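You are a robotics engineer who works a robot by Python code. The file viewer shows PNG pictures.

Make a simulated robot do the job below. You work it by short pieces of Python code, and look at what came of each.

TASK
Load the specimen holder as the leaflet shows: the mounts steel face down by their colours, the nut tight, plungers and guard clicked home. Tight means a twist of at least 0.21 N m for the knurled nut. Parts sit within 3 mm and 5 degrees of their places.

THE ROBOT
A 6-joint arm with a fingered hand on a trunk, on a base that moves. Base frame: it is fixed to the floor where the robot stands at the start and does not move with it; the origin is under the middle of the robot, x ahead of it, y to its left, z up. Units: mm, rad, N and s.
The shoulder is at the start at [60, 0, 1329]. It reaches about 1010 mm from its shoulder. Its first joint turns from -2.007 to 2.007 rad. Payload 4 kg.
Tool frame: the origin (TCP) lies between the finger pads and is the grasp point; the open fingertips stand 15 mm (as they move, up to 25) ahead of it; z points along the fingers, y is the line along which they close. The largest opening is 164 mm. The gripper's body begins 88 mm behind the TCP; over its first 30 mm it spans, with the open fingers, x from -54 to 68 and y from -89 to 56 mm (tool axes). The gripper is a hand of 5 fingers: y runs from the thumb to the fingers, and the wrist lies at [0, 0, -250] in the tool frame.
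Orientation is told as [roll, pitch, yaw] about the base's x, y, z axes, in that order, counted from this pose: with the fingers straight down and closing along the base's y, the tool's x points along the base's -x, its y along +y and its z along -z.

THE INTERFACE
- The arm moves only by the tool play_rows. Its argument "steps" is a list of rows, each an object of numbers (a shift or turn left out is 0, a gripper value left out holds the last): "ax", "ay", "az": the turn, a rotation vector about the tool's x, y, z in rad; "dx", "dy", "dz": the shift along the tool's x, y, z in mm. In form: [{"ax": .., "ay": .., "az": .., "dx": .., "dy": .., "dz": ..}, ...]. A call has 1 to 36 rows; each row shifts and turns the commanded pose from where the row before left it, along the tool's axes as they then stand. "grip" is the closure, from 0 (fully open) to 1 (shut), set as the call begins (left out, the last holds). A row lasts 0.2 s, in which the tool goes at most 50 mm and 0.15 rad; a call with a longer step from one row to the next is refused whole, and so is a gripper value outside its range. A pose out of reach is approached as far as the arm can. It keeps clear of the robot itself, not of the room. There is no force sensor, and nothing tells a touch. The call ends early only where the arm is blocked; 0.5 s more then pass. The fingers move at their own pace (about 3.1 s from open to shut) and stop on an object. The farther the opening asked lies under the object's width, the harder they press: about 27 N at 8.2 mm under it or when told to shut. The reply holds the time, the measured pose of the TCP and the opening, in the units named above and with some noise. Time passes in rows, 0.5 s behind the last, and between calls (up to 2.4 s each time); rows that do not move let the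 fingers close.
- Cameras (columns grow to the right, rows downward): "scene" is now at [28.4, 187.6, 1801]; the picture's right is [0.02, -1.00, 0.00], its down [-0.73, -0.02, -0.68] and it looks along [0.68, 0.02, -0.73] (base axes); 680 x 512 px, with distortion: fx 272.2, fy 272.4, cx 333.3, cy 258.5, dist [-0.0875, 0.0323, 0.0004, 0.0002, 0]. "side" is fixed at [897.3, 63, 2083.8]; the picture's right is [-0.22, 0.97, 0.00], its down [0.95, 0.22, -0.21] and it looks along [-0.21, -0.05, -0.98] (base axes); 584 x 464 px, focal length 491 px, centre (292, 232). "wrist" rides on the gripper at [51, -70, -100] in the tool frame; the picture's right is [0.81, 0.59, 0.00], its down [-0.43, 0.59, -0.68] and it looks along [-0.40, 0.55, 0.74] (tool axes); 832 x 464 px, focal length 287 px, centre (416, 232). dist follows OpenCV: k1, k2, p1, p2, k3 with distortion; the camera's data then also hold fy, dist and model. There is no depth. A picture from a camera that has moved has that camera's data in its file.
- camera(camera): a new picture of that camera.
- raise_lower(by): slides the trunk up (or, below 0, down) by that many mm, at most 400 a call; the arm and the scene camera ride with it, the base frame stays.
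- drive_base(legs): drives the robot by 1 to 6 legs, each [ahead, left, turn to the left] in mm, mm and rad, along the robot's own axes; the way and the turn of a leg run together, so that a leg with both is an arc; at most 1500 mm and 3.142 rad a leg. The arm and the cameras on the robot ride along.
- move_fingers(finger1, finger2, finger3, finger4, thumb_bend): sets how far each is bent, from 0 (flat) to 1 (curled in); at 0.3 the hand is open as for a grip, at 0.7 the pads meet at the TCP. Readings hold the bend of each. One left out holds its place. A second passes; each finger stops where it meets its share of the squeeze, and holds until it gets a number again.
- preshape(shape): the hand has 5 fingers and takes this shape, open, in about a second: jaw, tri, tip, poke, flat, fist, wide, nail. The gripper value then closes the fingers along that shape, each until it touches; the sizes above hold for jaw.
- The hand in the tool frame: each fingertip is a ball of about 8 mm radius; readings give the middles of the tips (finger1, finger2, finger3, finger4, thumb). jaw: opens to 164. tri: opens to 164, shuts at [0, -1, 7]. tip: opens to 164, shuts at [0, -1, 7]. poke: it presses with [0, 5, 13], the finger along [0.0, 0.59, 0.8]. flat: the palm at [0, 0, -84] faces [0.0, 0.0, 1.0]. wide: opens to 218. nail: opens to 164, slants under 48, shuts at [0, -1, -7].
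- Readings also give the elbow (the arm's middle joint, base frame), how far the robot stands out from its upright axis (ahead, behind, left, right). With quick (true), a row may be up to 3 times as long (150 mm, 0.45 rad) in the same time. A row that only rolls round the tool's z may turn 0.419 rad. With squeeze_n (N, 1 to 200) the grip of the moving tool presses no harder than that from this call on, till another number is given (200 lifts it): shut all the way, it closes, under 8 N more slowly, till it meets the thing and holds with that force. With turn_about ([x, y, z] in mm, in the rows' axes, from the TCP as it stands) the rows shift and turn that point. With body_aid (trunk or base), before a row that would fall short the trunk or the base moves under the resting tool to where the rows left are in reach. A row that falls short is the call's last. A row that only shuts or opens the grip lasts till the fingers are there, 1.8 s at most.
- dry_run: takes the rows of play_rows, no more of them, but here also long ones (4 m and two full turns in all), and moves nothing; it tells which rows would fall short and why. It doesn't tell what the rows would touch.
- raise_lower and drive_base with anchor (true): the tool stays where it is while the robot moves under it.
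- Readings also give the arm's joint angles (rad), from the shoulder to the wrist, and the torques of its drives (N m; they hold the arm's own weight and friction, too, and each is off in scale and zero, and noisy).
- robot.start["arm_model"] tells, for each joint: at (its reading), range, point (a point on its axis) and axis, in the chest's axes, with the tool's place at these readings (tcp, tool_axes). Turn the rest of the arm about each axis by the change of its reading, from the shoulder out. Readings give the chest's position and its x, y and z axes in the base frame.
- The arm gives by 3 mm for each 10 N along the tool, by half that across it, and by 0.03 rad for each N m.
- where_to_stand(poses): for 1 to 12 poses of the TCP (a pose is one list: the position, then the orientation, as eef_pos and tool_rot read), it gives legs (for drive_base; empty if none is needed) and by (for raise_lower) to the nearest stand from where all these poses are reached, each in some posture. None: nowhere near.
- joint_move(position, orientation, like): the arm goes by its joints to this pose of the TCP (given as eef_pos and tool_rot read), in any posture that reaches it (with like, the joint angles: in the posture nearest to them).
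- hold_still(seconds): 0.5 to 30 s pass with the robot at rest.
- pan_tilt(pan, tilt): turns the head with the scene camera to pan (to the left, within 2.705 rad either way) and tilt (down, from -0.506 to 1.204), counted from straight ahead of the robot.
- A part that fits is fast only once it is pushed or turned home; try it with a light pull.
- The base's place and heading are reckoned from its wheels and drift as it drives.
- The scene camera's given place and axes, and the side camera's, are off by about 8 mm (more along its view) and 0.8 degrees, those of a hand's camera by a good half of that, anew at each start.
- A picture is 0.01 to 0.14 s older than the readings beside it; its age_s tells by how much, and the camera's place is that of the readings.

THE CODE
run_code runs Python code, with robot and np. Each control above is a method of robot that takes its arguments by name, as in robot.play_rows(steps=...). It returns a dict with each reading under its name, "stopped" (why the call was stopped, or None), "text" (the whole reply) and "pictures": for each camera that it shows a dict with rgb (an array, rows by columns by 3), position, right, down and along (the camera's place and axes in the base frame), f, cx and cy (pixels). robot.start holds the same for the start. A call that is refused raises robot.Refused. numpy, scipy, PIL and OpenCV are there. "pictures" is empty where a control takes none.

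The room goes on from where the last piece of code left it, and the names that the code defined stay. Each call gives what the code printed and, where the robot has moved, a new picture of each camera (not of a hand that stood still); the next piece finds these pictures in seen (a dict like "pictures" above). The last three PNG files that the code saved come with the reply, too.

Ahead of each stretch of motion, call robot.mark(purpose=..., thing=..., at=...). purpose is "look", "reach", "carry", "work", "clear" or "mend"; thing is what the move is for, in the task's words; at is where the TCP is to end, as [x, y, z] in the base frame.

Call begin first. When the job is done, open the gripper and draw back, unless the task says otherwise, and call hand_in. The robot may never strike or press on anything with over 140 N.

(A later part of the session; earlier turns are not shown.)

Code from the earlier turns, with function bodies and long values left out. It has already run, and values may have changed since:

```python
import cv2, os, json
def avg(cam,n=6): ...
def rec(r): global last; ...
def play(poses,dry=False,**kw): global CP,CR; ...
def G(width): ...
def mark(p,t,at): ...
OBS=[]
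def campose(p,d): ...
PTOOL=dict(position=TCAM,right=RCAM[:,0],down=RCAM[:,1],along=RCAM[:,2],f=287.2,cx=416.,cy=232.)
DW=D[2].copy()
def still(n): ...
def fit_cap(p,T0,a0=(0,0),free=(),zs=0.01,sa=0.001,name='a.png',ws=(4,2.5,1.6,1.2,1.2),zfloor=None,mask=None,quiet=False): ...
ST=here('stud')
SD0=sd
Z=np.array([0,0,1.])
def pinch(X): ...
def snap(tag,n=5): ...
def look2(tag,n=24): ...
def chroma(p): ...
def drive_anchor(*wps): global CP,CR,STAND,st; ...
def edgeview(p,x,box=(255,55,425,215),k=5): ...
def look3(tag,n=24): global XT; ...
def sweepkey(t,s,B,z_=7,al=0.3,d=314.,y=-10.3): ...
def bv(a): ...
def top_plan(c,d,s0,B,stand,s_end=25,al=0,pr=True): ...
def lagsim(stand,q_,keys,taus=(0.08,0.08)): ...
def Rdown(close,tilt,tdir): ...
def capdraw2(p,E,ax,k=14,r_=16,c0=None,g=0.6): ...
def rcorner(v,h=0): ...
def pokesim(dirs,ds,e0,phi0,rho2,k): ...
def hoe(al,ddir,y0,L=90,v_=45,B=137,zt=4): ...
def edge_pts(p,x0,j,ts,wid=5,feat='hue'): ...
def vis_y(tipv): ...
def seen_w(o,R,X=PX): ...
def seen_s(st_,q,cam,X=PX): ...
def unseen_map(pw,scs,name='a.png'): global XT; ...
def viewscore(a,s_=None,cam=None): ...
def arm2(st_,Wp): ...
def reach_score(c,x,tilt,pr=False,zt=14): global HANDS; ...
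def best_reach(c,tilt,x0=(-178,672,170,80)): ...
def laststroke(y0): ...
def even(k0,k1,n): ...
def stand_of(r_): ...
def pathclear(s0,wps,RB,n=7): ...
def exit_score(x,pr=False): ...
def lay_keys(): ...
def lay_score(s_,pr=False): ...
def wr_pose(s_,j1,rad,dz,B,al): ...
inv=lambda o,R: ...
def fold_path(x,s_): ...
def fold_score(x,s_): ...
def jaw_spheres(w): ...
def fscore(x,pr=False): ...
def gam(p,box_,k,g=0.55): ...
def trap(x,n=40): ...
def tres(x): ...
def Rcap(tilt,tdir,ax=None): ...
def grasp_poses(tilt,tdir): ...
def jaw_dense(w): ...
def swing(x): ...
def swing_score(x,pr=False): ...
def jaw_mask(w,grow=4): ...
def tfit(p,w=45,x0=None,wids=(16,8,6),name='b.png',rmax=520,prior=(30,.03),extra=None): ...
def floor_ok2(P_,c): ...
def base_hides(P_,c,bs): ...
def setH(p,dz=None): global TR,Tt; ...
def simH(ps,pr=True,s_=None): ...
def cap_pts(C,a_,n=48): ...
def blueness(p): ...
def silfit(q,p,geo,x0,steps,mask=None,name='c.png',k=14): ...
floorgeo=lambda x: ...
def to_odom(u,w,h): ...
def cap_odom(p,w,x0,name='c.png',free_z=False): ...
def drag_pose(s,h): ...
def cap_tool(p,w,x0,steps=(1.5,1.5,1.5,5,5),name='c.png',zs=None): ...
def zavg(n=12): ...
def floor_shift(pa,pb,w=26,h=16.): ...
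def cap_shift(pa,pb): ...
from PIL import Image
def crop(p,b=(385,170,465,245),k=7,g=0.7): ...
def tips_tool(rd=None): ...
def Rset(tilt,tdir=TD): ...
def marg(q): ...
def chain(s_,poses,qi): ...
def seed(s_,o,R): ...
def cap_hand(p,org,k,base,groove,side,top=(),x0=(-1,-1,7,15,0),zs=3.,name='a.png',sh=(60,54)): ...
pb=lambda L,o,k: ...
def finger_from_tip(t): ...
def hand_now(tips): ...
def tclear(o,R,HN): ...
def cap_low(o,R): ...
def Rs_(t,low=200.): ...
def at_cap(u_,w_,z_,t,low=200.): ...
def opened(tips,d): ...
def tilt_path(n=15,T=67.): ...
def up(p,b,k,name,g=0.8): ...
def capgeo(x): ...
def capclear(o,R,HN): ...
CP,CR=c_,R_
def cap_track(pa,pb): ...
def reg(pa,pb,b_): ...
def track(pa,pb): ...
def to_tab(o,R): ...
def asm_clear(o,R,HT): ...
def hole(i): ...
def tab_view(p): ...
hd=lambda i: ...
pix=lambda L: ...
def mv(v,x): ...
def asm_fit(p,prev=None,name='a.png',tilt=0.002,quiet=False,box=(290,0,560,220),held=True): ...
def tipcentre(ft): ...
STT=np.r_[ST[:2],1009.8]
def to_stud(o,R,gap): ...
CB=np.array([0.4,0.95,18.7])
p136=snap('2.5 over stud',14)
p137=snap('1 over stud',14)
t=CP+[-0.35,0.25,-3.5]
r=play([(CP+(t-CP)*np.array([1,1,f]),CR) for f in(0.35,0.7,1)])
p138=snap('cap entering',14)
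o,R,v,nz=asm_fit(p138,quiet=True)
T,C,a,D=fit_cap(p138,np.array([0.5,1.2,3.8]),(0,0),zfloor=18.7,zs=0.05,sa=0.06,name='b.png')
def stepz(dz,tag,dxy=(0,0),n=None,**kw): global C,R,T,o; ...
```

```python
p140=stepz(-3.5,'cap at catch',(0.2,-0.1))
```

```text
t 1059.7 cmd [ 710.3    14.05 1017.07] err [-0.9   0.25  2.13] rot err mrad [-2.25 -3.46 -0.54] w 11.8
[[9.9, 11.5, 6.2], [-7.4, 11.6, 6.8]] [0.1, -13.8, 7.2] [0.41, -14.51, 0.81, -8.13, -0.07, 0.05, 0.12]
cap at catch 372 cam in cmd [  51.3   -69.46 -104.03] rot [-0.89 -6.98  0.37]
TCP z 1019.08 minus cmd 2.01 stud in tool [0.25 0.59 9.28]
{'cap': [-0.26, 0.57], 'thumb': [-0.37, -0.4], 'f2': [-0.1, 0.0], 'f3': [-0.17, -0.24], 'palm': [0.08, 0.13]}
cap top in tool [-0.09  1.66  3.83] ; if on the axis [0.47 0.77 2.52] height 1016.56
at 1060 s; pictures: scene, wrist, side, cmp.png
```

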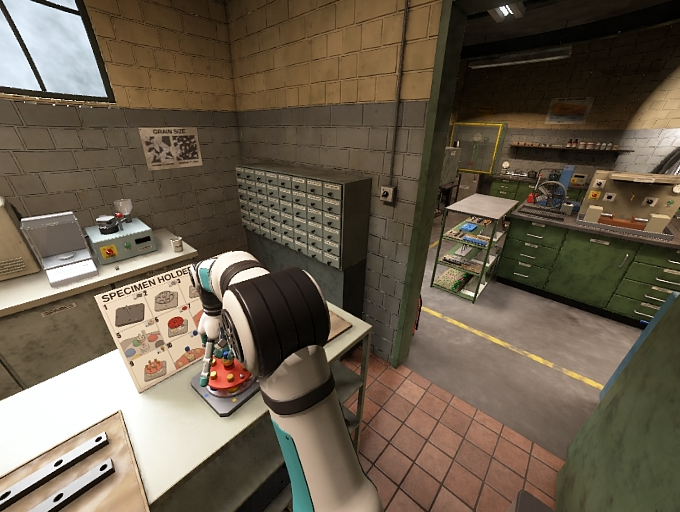

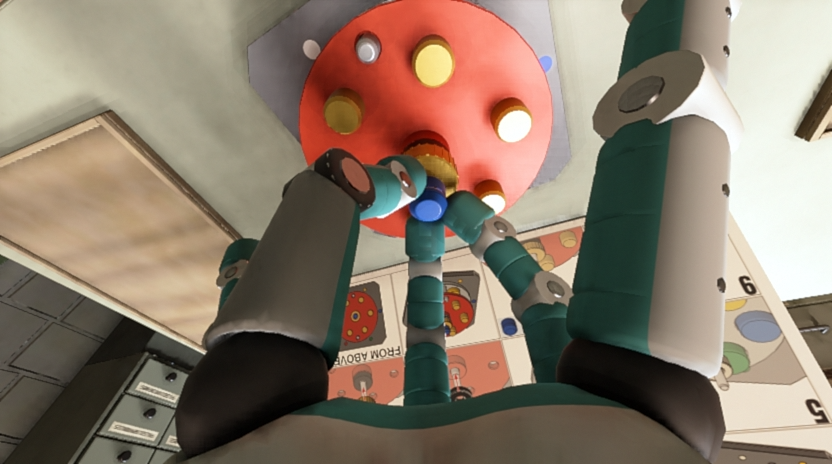

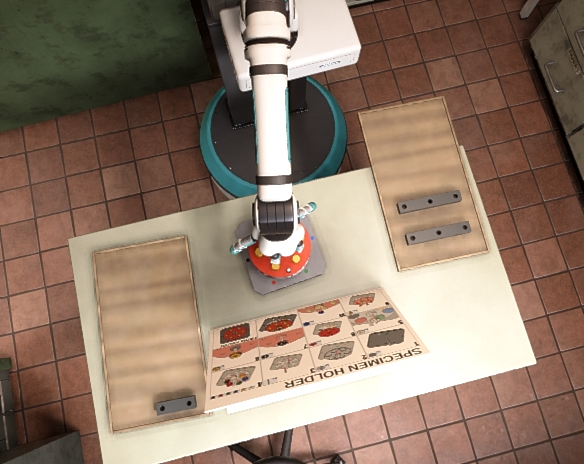

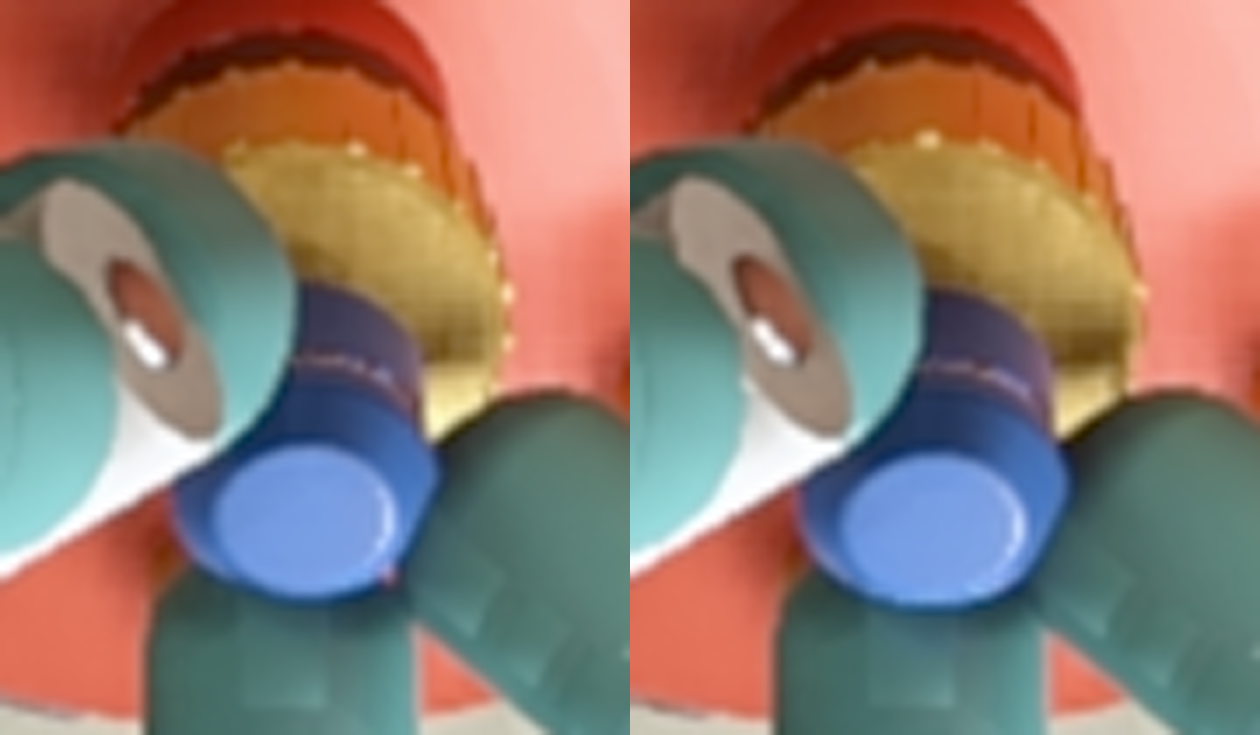

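```python
r=play(still(1),grip=1.0,squeeze_n=20);print(r['fingertips'],r['joint torques'],r['grip_width'])
p141=stepz(-4,'cap pressed',n=3)
```

```text
t 1060.3 cmd [ 710.3    14.05 1017.07] err [-0.7  -0.05  1.63] rot err mrad [-2.25 -3.46 -0.54] w 11.9
[[100.3, -33.1, 0.2], [7.9, 11.7, 6.2], [-7.7, 10.9, 6.1], [-93.3, -30.0, 3.4], [-0.2, -12.6, 7.9]] [0.87, -15.27, 1.05, -8.26, 0.25, -0.15, 0.02] 11.9
t 1061.4 cmd [ 710.3    14.05 1013.07] err [0.2  0.25 4.53] rot err mrad [-0.21 -5.65 -1.53] w 12.0
[[7.9, 11.7, 6.2], [-7.7, 10.9, 6.1]] [-0.2, -12.6, 7.9] [0.28, -12.31, 0.86, -5.54, 0.28, 0.07, 0.04]
cap pressed 373 cam in cmd [  50.92  -70.36 -105.83] rot [-3.28 -6.24 -0.71]
TCP z 1017.79 minus cmd 4.72 stud in tool [0.47 0.87 7.99]
{'cap': [1.07, 1.68], 'thumb': [1.29, 1.99], 'f2': [-0.5, 0.09], 'f3': [0.56, -0.1], 'palm': [0.2, 0.33]}
cap top in tool [-0.37  2.77  3.83] ; if on the axis [0.7  1.05 1.35] height 1016.44
at 1061 s; pictures: scene, wrist, side, cmp.png
```

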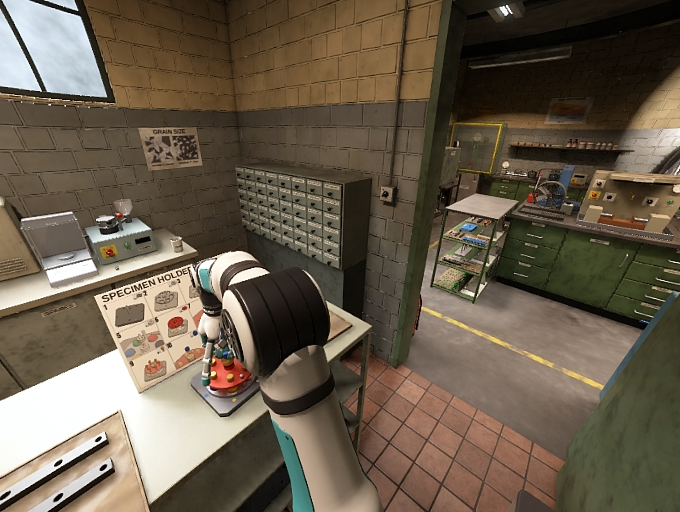

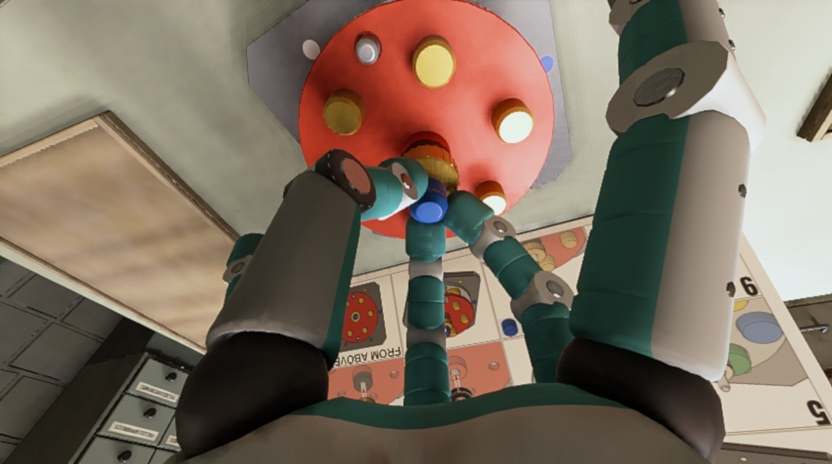

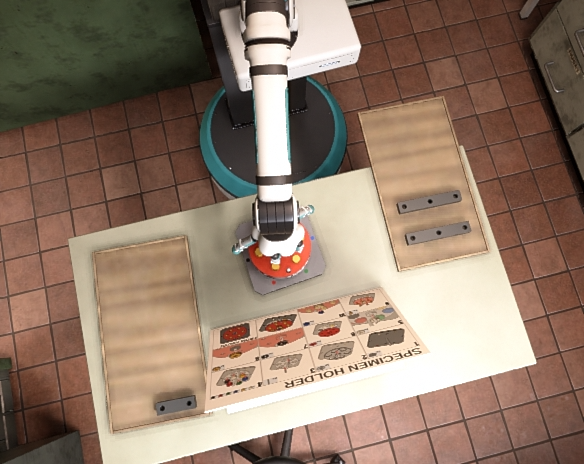

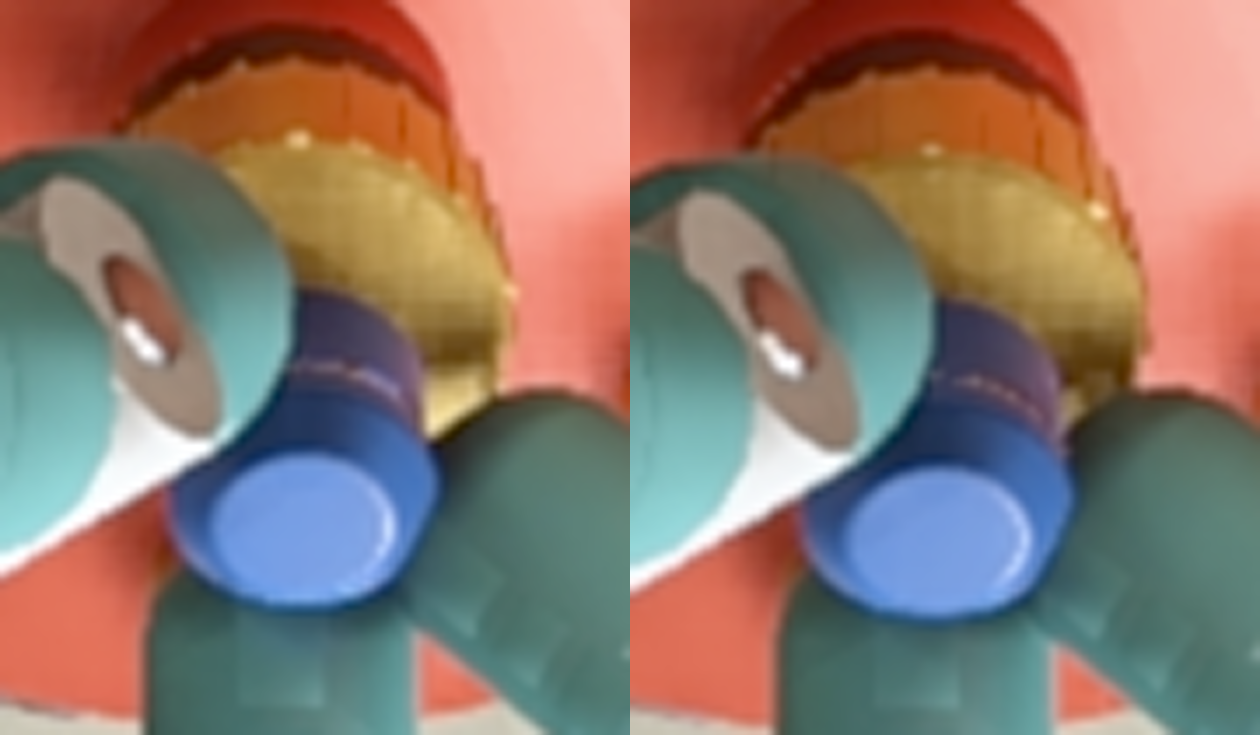

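```python
p142=stepz(-3.5,'cap pressed 25',n=3)
```

```text
t 1062.5 cmd [ 710.3    14.05 1009.57] err [ 0.8  -0.25  7.93] rot err mrad [-3.82 -7.64 -1.53] w 12.6
[[7.9, 11.7, 6.2], [-7.7, 10.9, 6.1]] [-0.6, -13.8, 6.2] [0.49, -9.57, 0.93, -3.44, 0.19, 0.03, 0.05]
cap pressed 25 374 cam in cmd [  50.05  -70.76 -107.73] rot [ -7.92 -10.7    1.18]
TCP z 1016.96 minus cmd 7.4 stud in tool [0.46 0.87 7.17]
{'cap': [0.23, 0.74], 'thumb': [-0.09, 0.13], 'f2': [0.11, 0.11], 'f3': [0.03, 0.08], 'palm': [0.04, 0.07]}
cap top in tool [-0.64  3.32  3.83] ; if on the axis [0.74 1.1  0.63] height 1016.34
at 1062 s; pictures: scene, wrist, side, cmp.png
```

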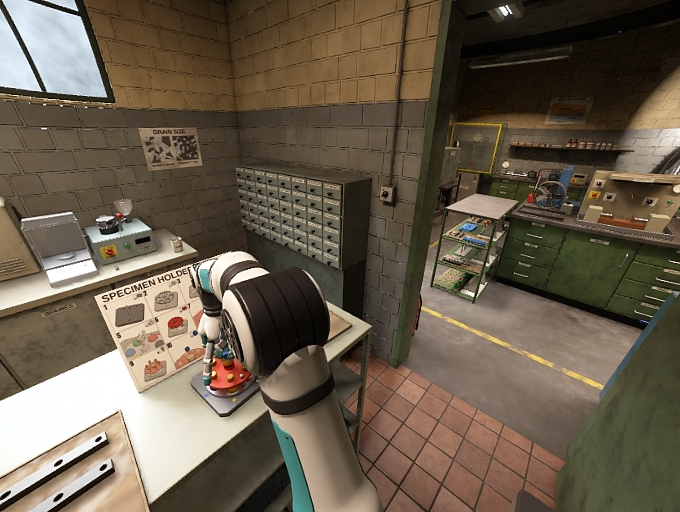

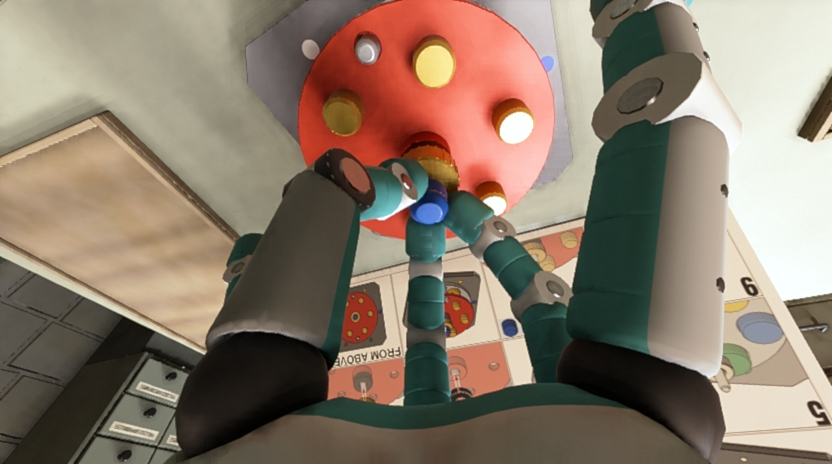

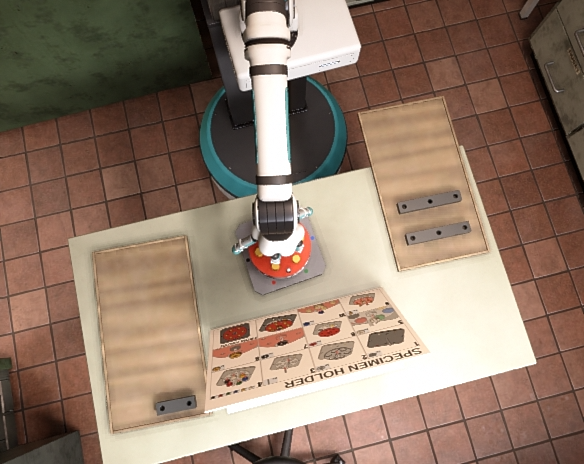

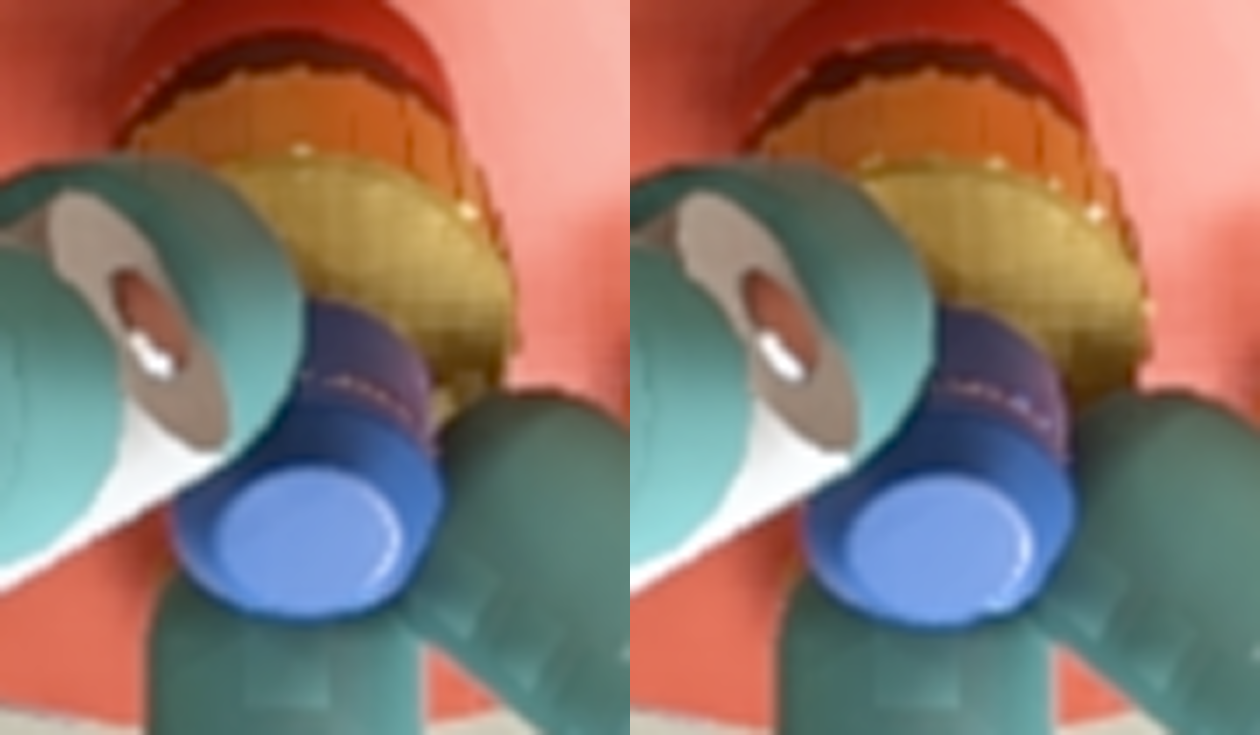

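```python
p143=stepz(1020.6-CP[2],'cap pulled',n=4)
```

```text
t 1063.8 cmd [ 710.3    14.05 1020.6 ] err [-1.6  -0.35 -1.  ] rot err mrad [-3.56 -0.58 -0.54] w 11.7
[[8.6, 11.9, 6.8], [-8.1, 11.8, 5.5]] [-0.5, -12.7, 7.5] [1.75, -21.49, 0.59, -11.3, -0.05, 0.56, 0.06]
cap pulled 375 cam in cmd [ 50.12 -70.97 -99.3 ] rot [ 1.92 -7.1   1.86]
TCP z 1019.54 minus cmd -1.06 stud in tool [0.44 1.3  9.73]
{'cap': [0.17, -1.41], 'thumb': [0.45, 0.47], 'f2': [-0.01, 0.06], 'f3': [0.22, -0.05], 'palm': [0.02, -0.34]}
cap top in tool [0.24 2.22 3.81] ; if on the axis [0.69 1.49 2.75] height 1016.78
at 1064 s; pictures: scene, wrist, side, cmp.png
```

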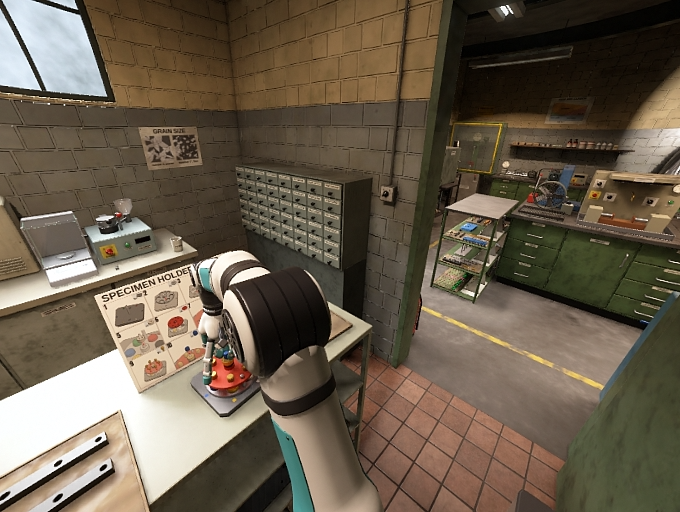

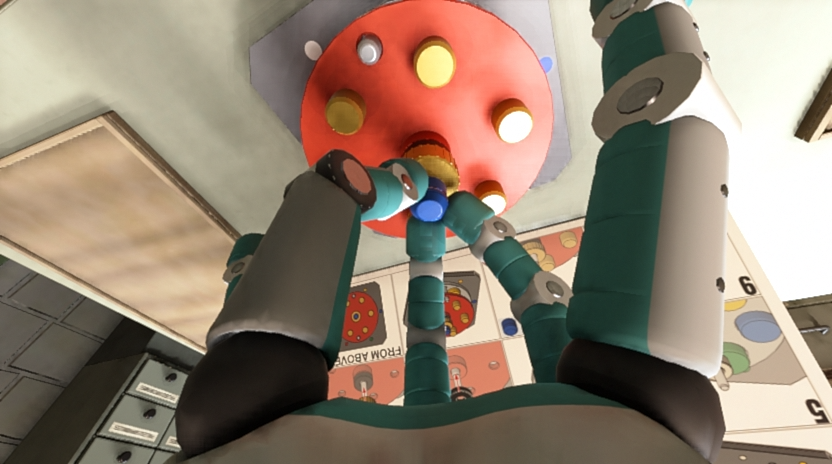

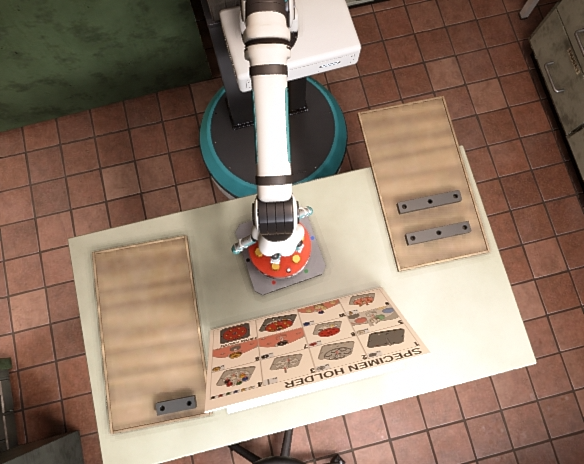

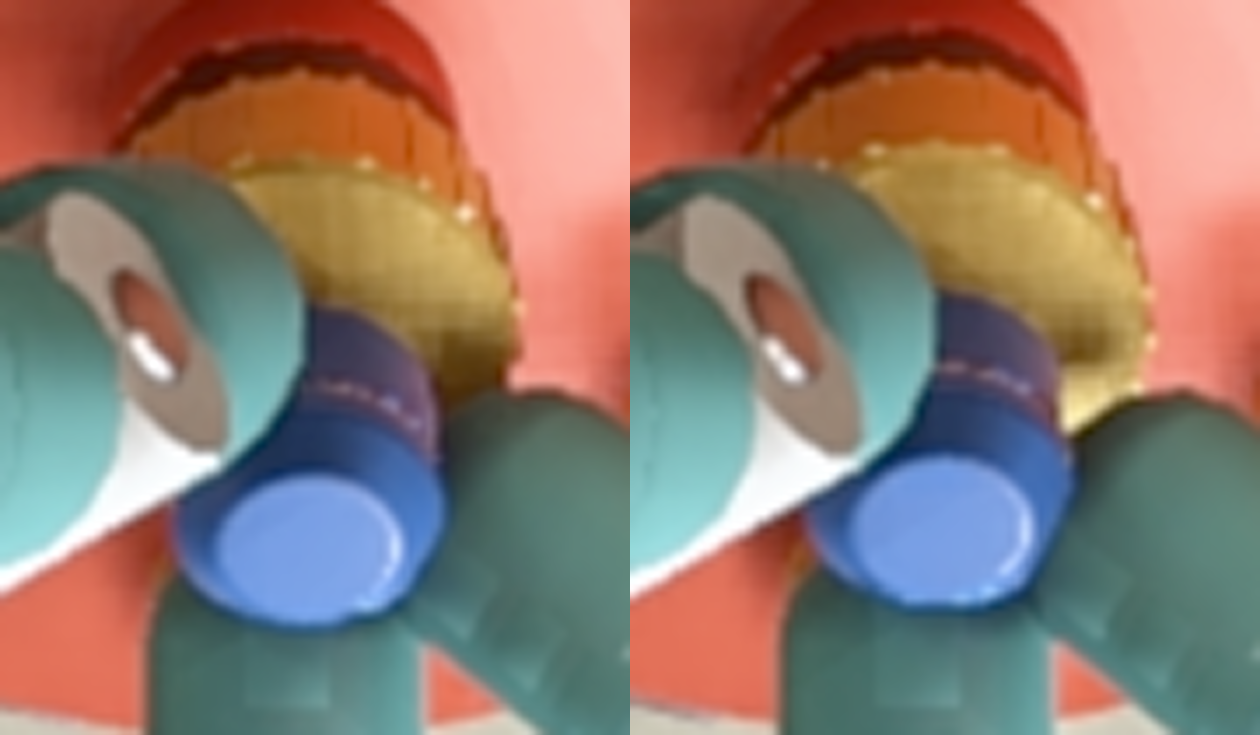

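```python
p144=stepz(1.6,'cap pulled 2',n=2)
```

```text
t 1064.7 cmd [ 710.3    14.05 1022.2 ] err [-1.7  -0.25 -2.3 ] rot err mrad [-4.29 -1.26 -1.54] w 11.7
[[8.6, 11.9, 6.8], [-8.1, 11.8, 5.5]] [-0.5, -12.7, 7.5] [1.2, -22.19, 0.99, -11.62, 0.06, 0.59, 0.08]
cap pulled 2 376 cam in cmd [ 50.19 -70.9  -97.9 ] rot [ 2.   -7.31  2.01]
TCP z 1019.76 minus cmd -2.44 stud in tool [0.37 1.29 9.95]
{'cap': [-0.1, -0.23], 'thumb': [-0.01, -0.02], 'f2': [-0.09, 0.01], 'f3': [-0.11, 0.01], 'palm': [-0.07, -0.11]}
cap top in tool [0.28 2.   3.82] ; if on the axis [0.61 1.47 3.03] height 1016.72
at 1065 s; pictures: scene, wrist, side, cmp.png
```

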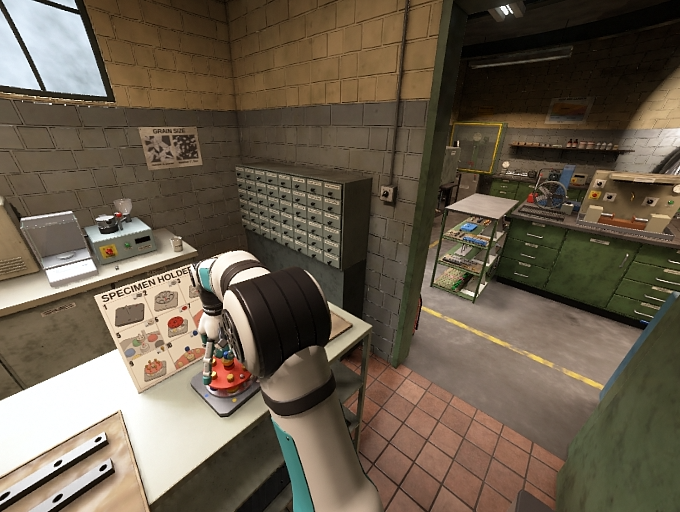

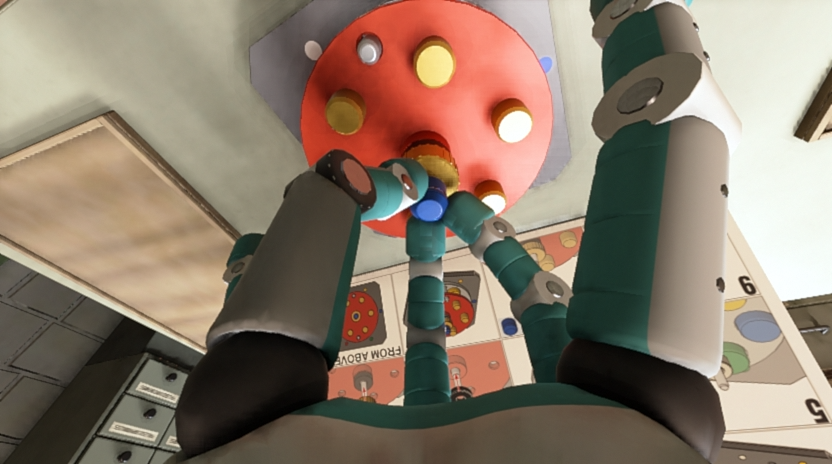

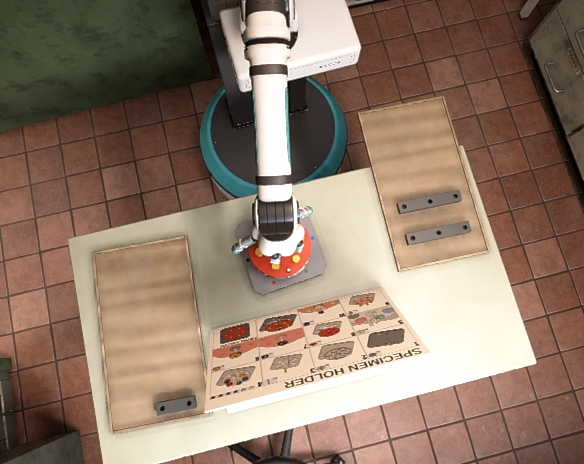

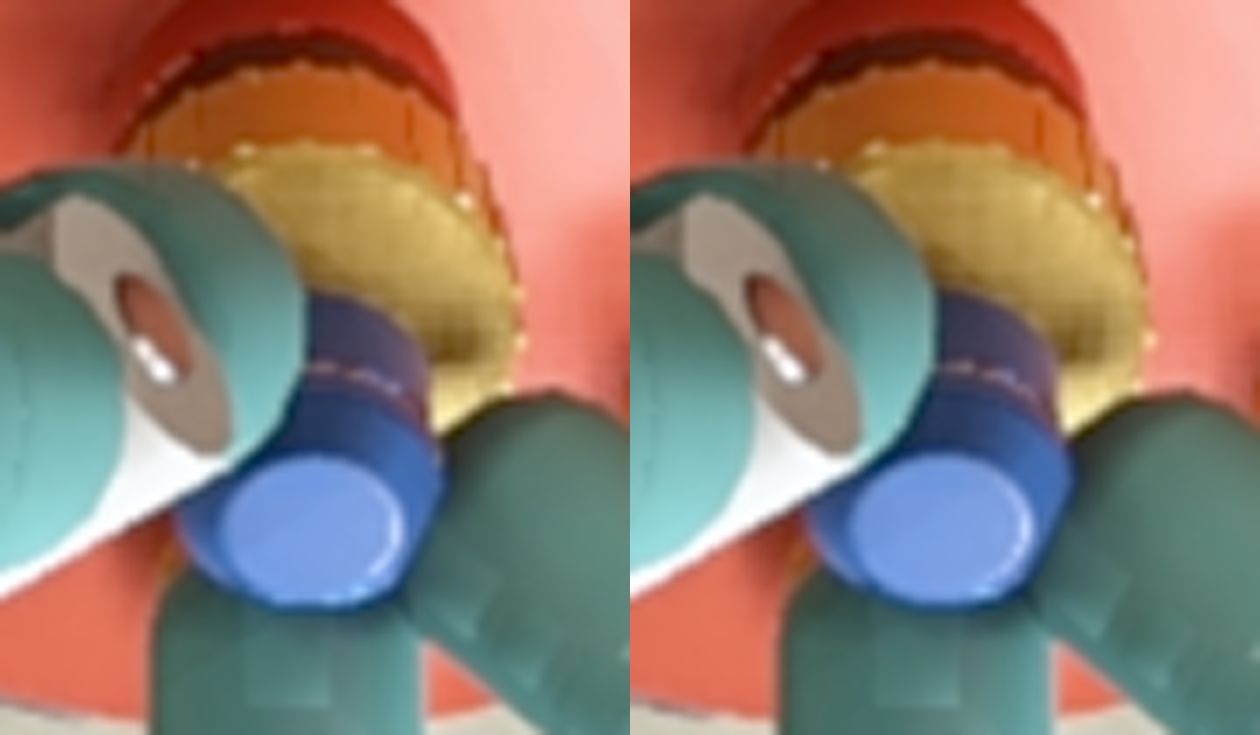

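```python
z0=1019.8;ps=[(np.r_[CP[:2],z0],CR)]*3+[(np.r_[CP[:2],z_],CR) for z_ in(1023,1032,1046,1057,1062)]
mark('clear','guard cap',ps[-1][0])
r=play(ps,grip=G(110),squeeze_n=27);print(r['fingertips'],r['joint torques'])
r=rec(robot.preshape(shape='jaw'));SHAPE='jaw';print(r['fingertips'],r['grip_width'])
p145=snap('cap fitted',16);o,R,v,nz=asm_fit(p145,name='a.png')
T0=R.T@(np.r_[ST[:2],1016.4]-o);T,C,a,D=fit_cap(p145,T0,(R.T@-Z)[:2],zfloor=T0[2]+14.9,zs=0.01,sa=0.06,name='b.png');print('expected',T0)
up(p145,(200,190,660,400),3,'c.png')
```

```text
t 1066.8 cmd [ 710.3    14.05 1062.  ] err [-1.5  -0.25  0.3 ] rot err mrad [-4.29 -1.26 -1.54] w 99.5
[[112.5, -35.6, -10.9], [34.0, 47.4, 5.8], [-33.6, 47.1, 5.9], [-111.6, -35.8, -10.3], [0.7, -58.4, 6.9]] [1.73, -18.2, 0.71, -11.09, -0.03, 0.05, -0.03]
[[87.1, -28.3, 5.8], [53.1, 73.0, 7.4], [-51.8, 71.6, 7.1], [-88.1, -28.6, 6.3], [0.1, -90.3, 7.4]] 163.1
cap fitted 377 cam in cmd [  52.75  -70.57 -100.6 ] rot [ 1.71 -6.01  1.38]
nz [-1.77 -0.33  0.09] [-3.9  0.3  0.5] dr [-0.1  -0.04] {'rim': 132, 'h0': 43, 'h1': 47, 'h2': 50, 'h3': 42, 'h4': 38, 'h5': 41, 'nut': 73, 'hA': 20, 'db': 13, 'dw': 12} stud top in tool [ 0.22  1.18 50.62] axis [ 0.01 -0.  ]
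top [ 0.36  1.33 45.22] bottom [ 0.31  1.04 60.12] tilt [-0.2 -1.1] {} [20, 27, 16, 8, 22, 15]
expected [ 0.19  1.18 45.22]
at 1068 s; pictures: scene, wrist, side, a.png, b.png, c.png
```

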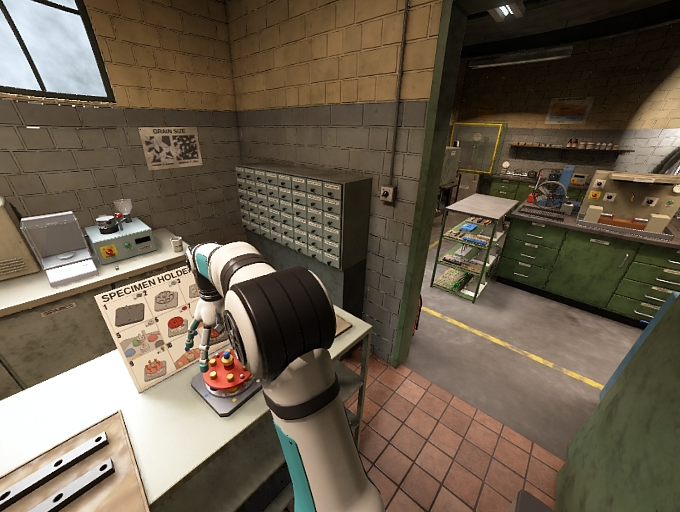

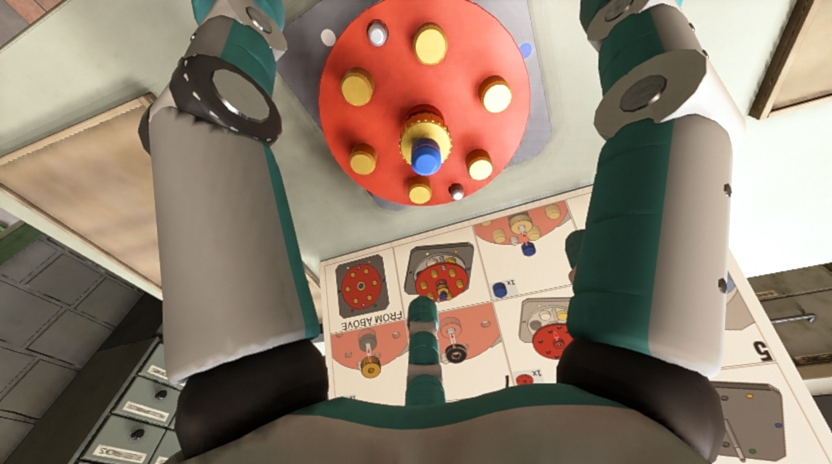

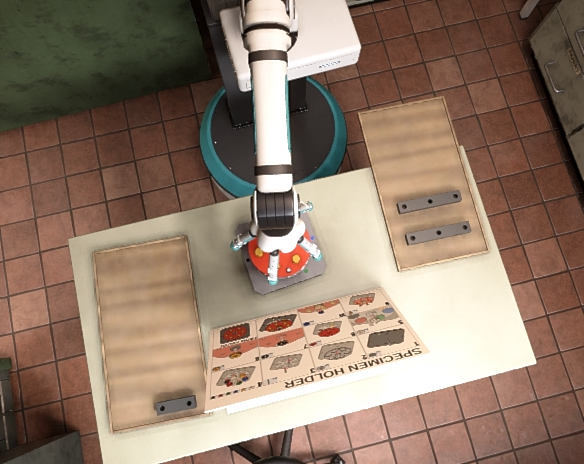

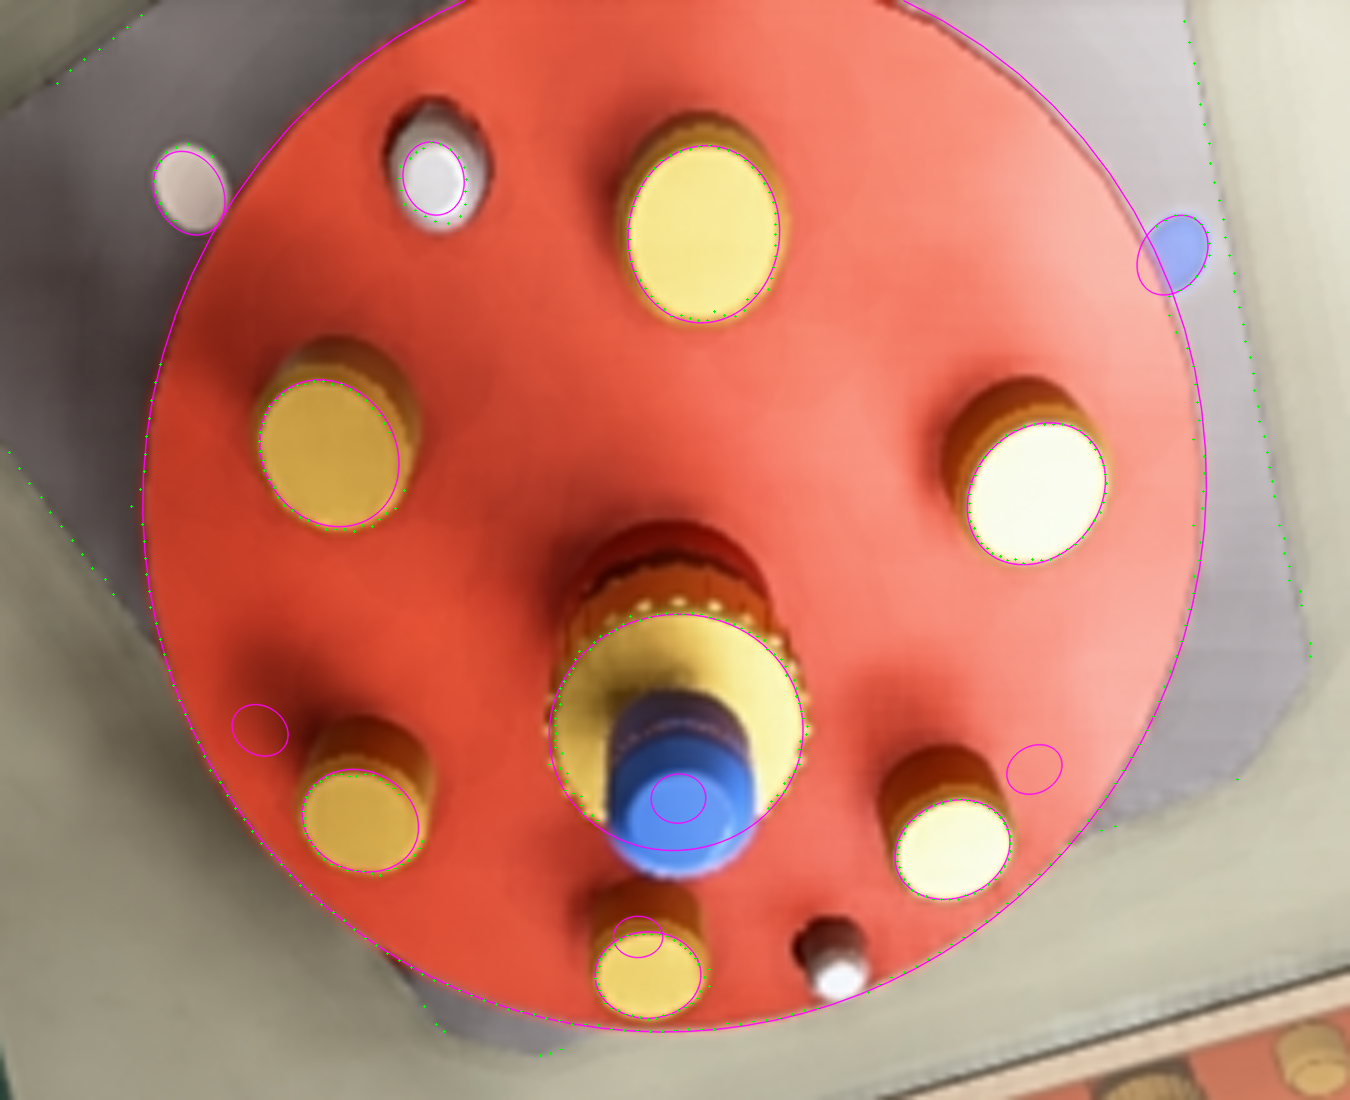

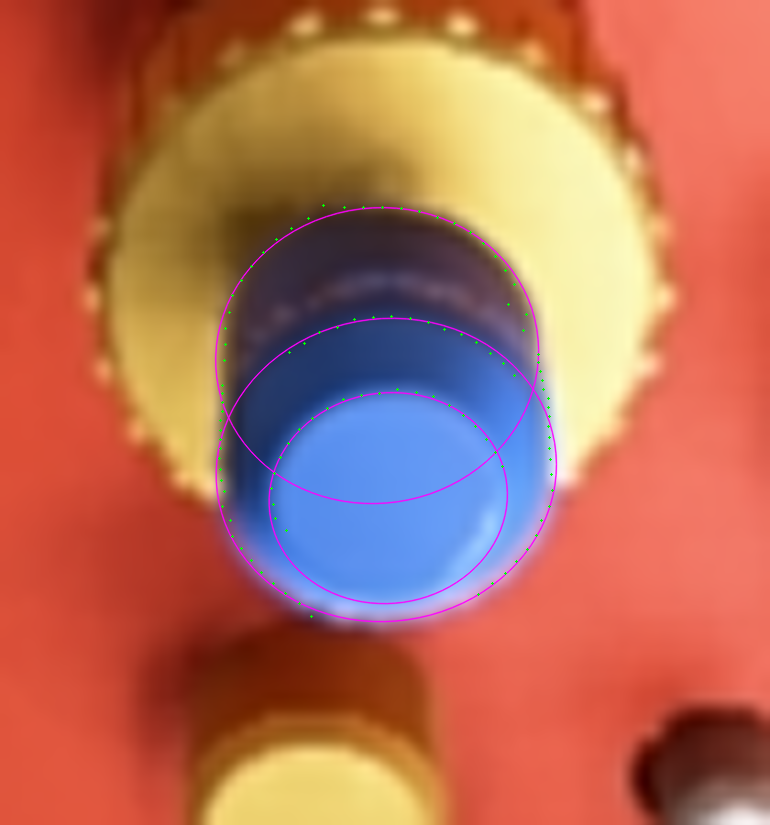

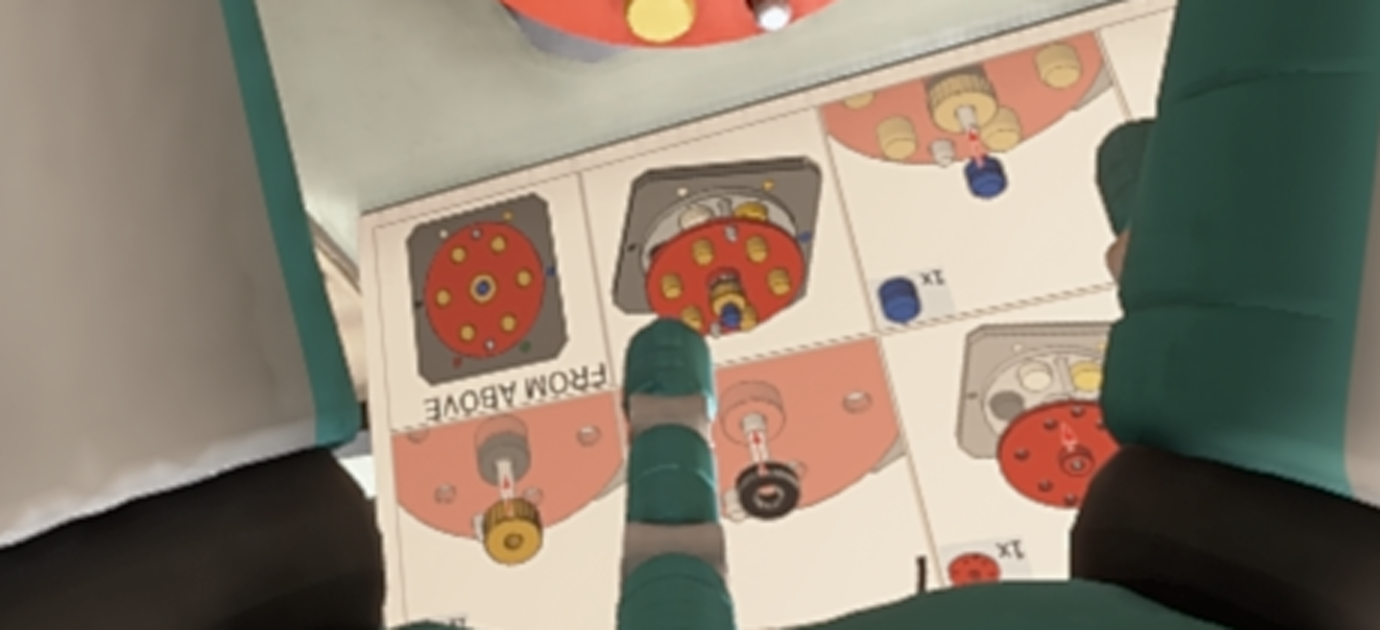

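```python
a_=crop(p145,(405,240,480,312),14,0.9);Image.fromarray(np.ascontiguousarray(a_[::-1,::-1])).save('a.png')
sdA=avg('side',8);print(type(SD0))
Image.fromarray(np.hstack([cv2.resize((s_['rgb'] if isinstance(s_,dict) else s_)[80:400,340:540],None,fx=3,fy=3,interpolation=cv2.INTER_CUBIC) for s_ in(SD0,sdA)])).save('b.png')
```

```text
<class 'dict'>
at 1068 s; pictures: a.png, b.png
```

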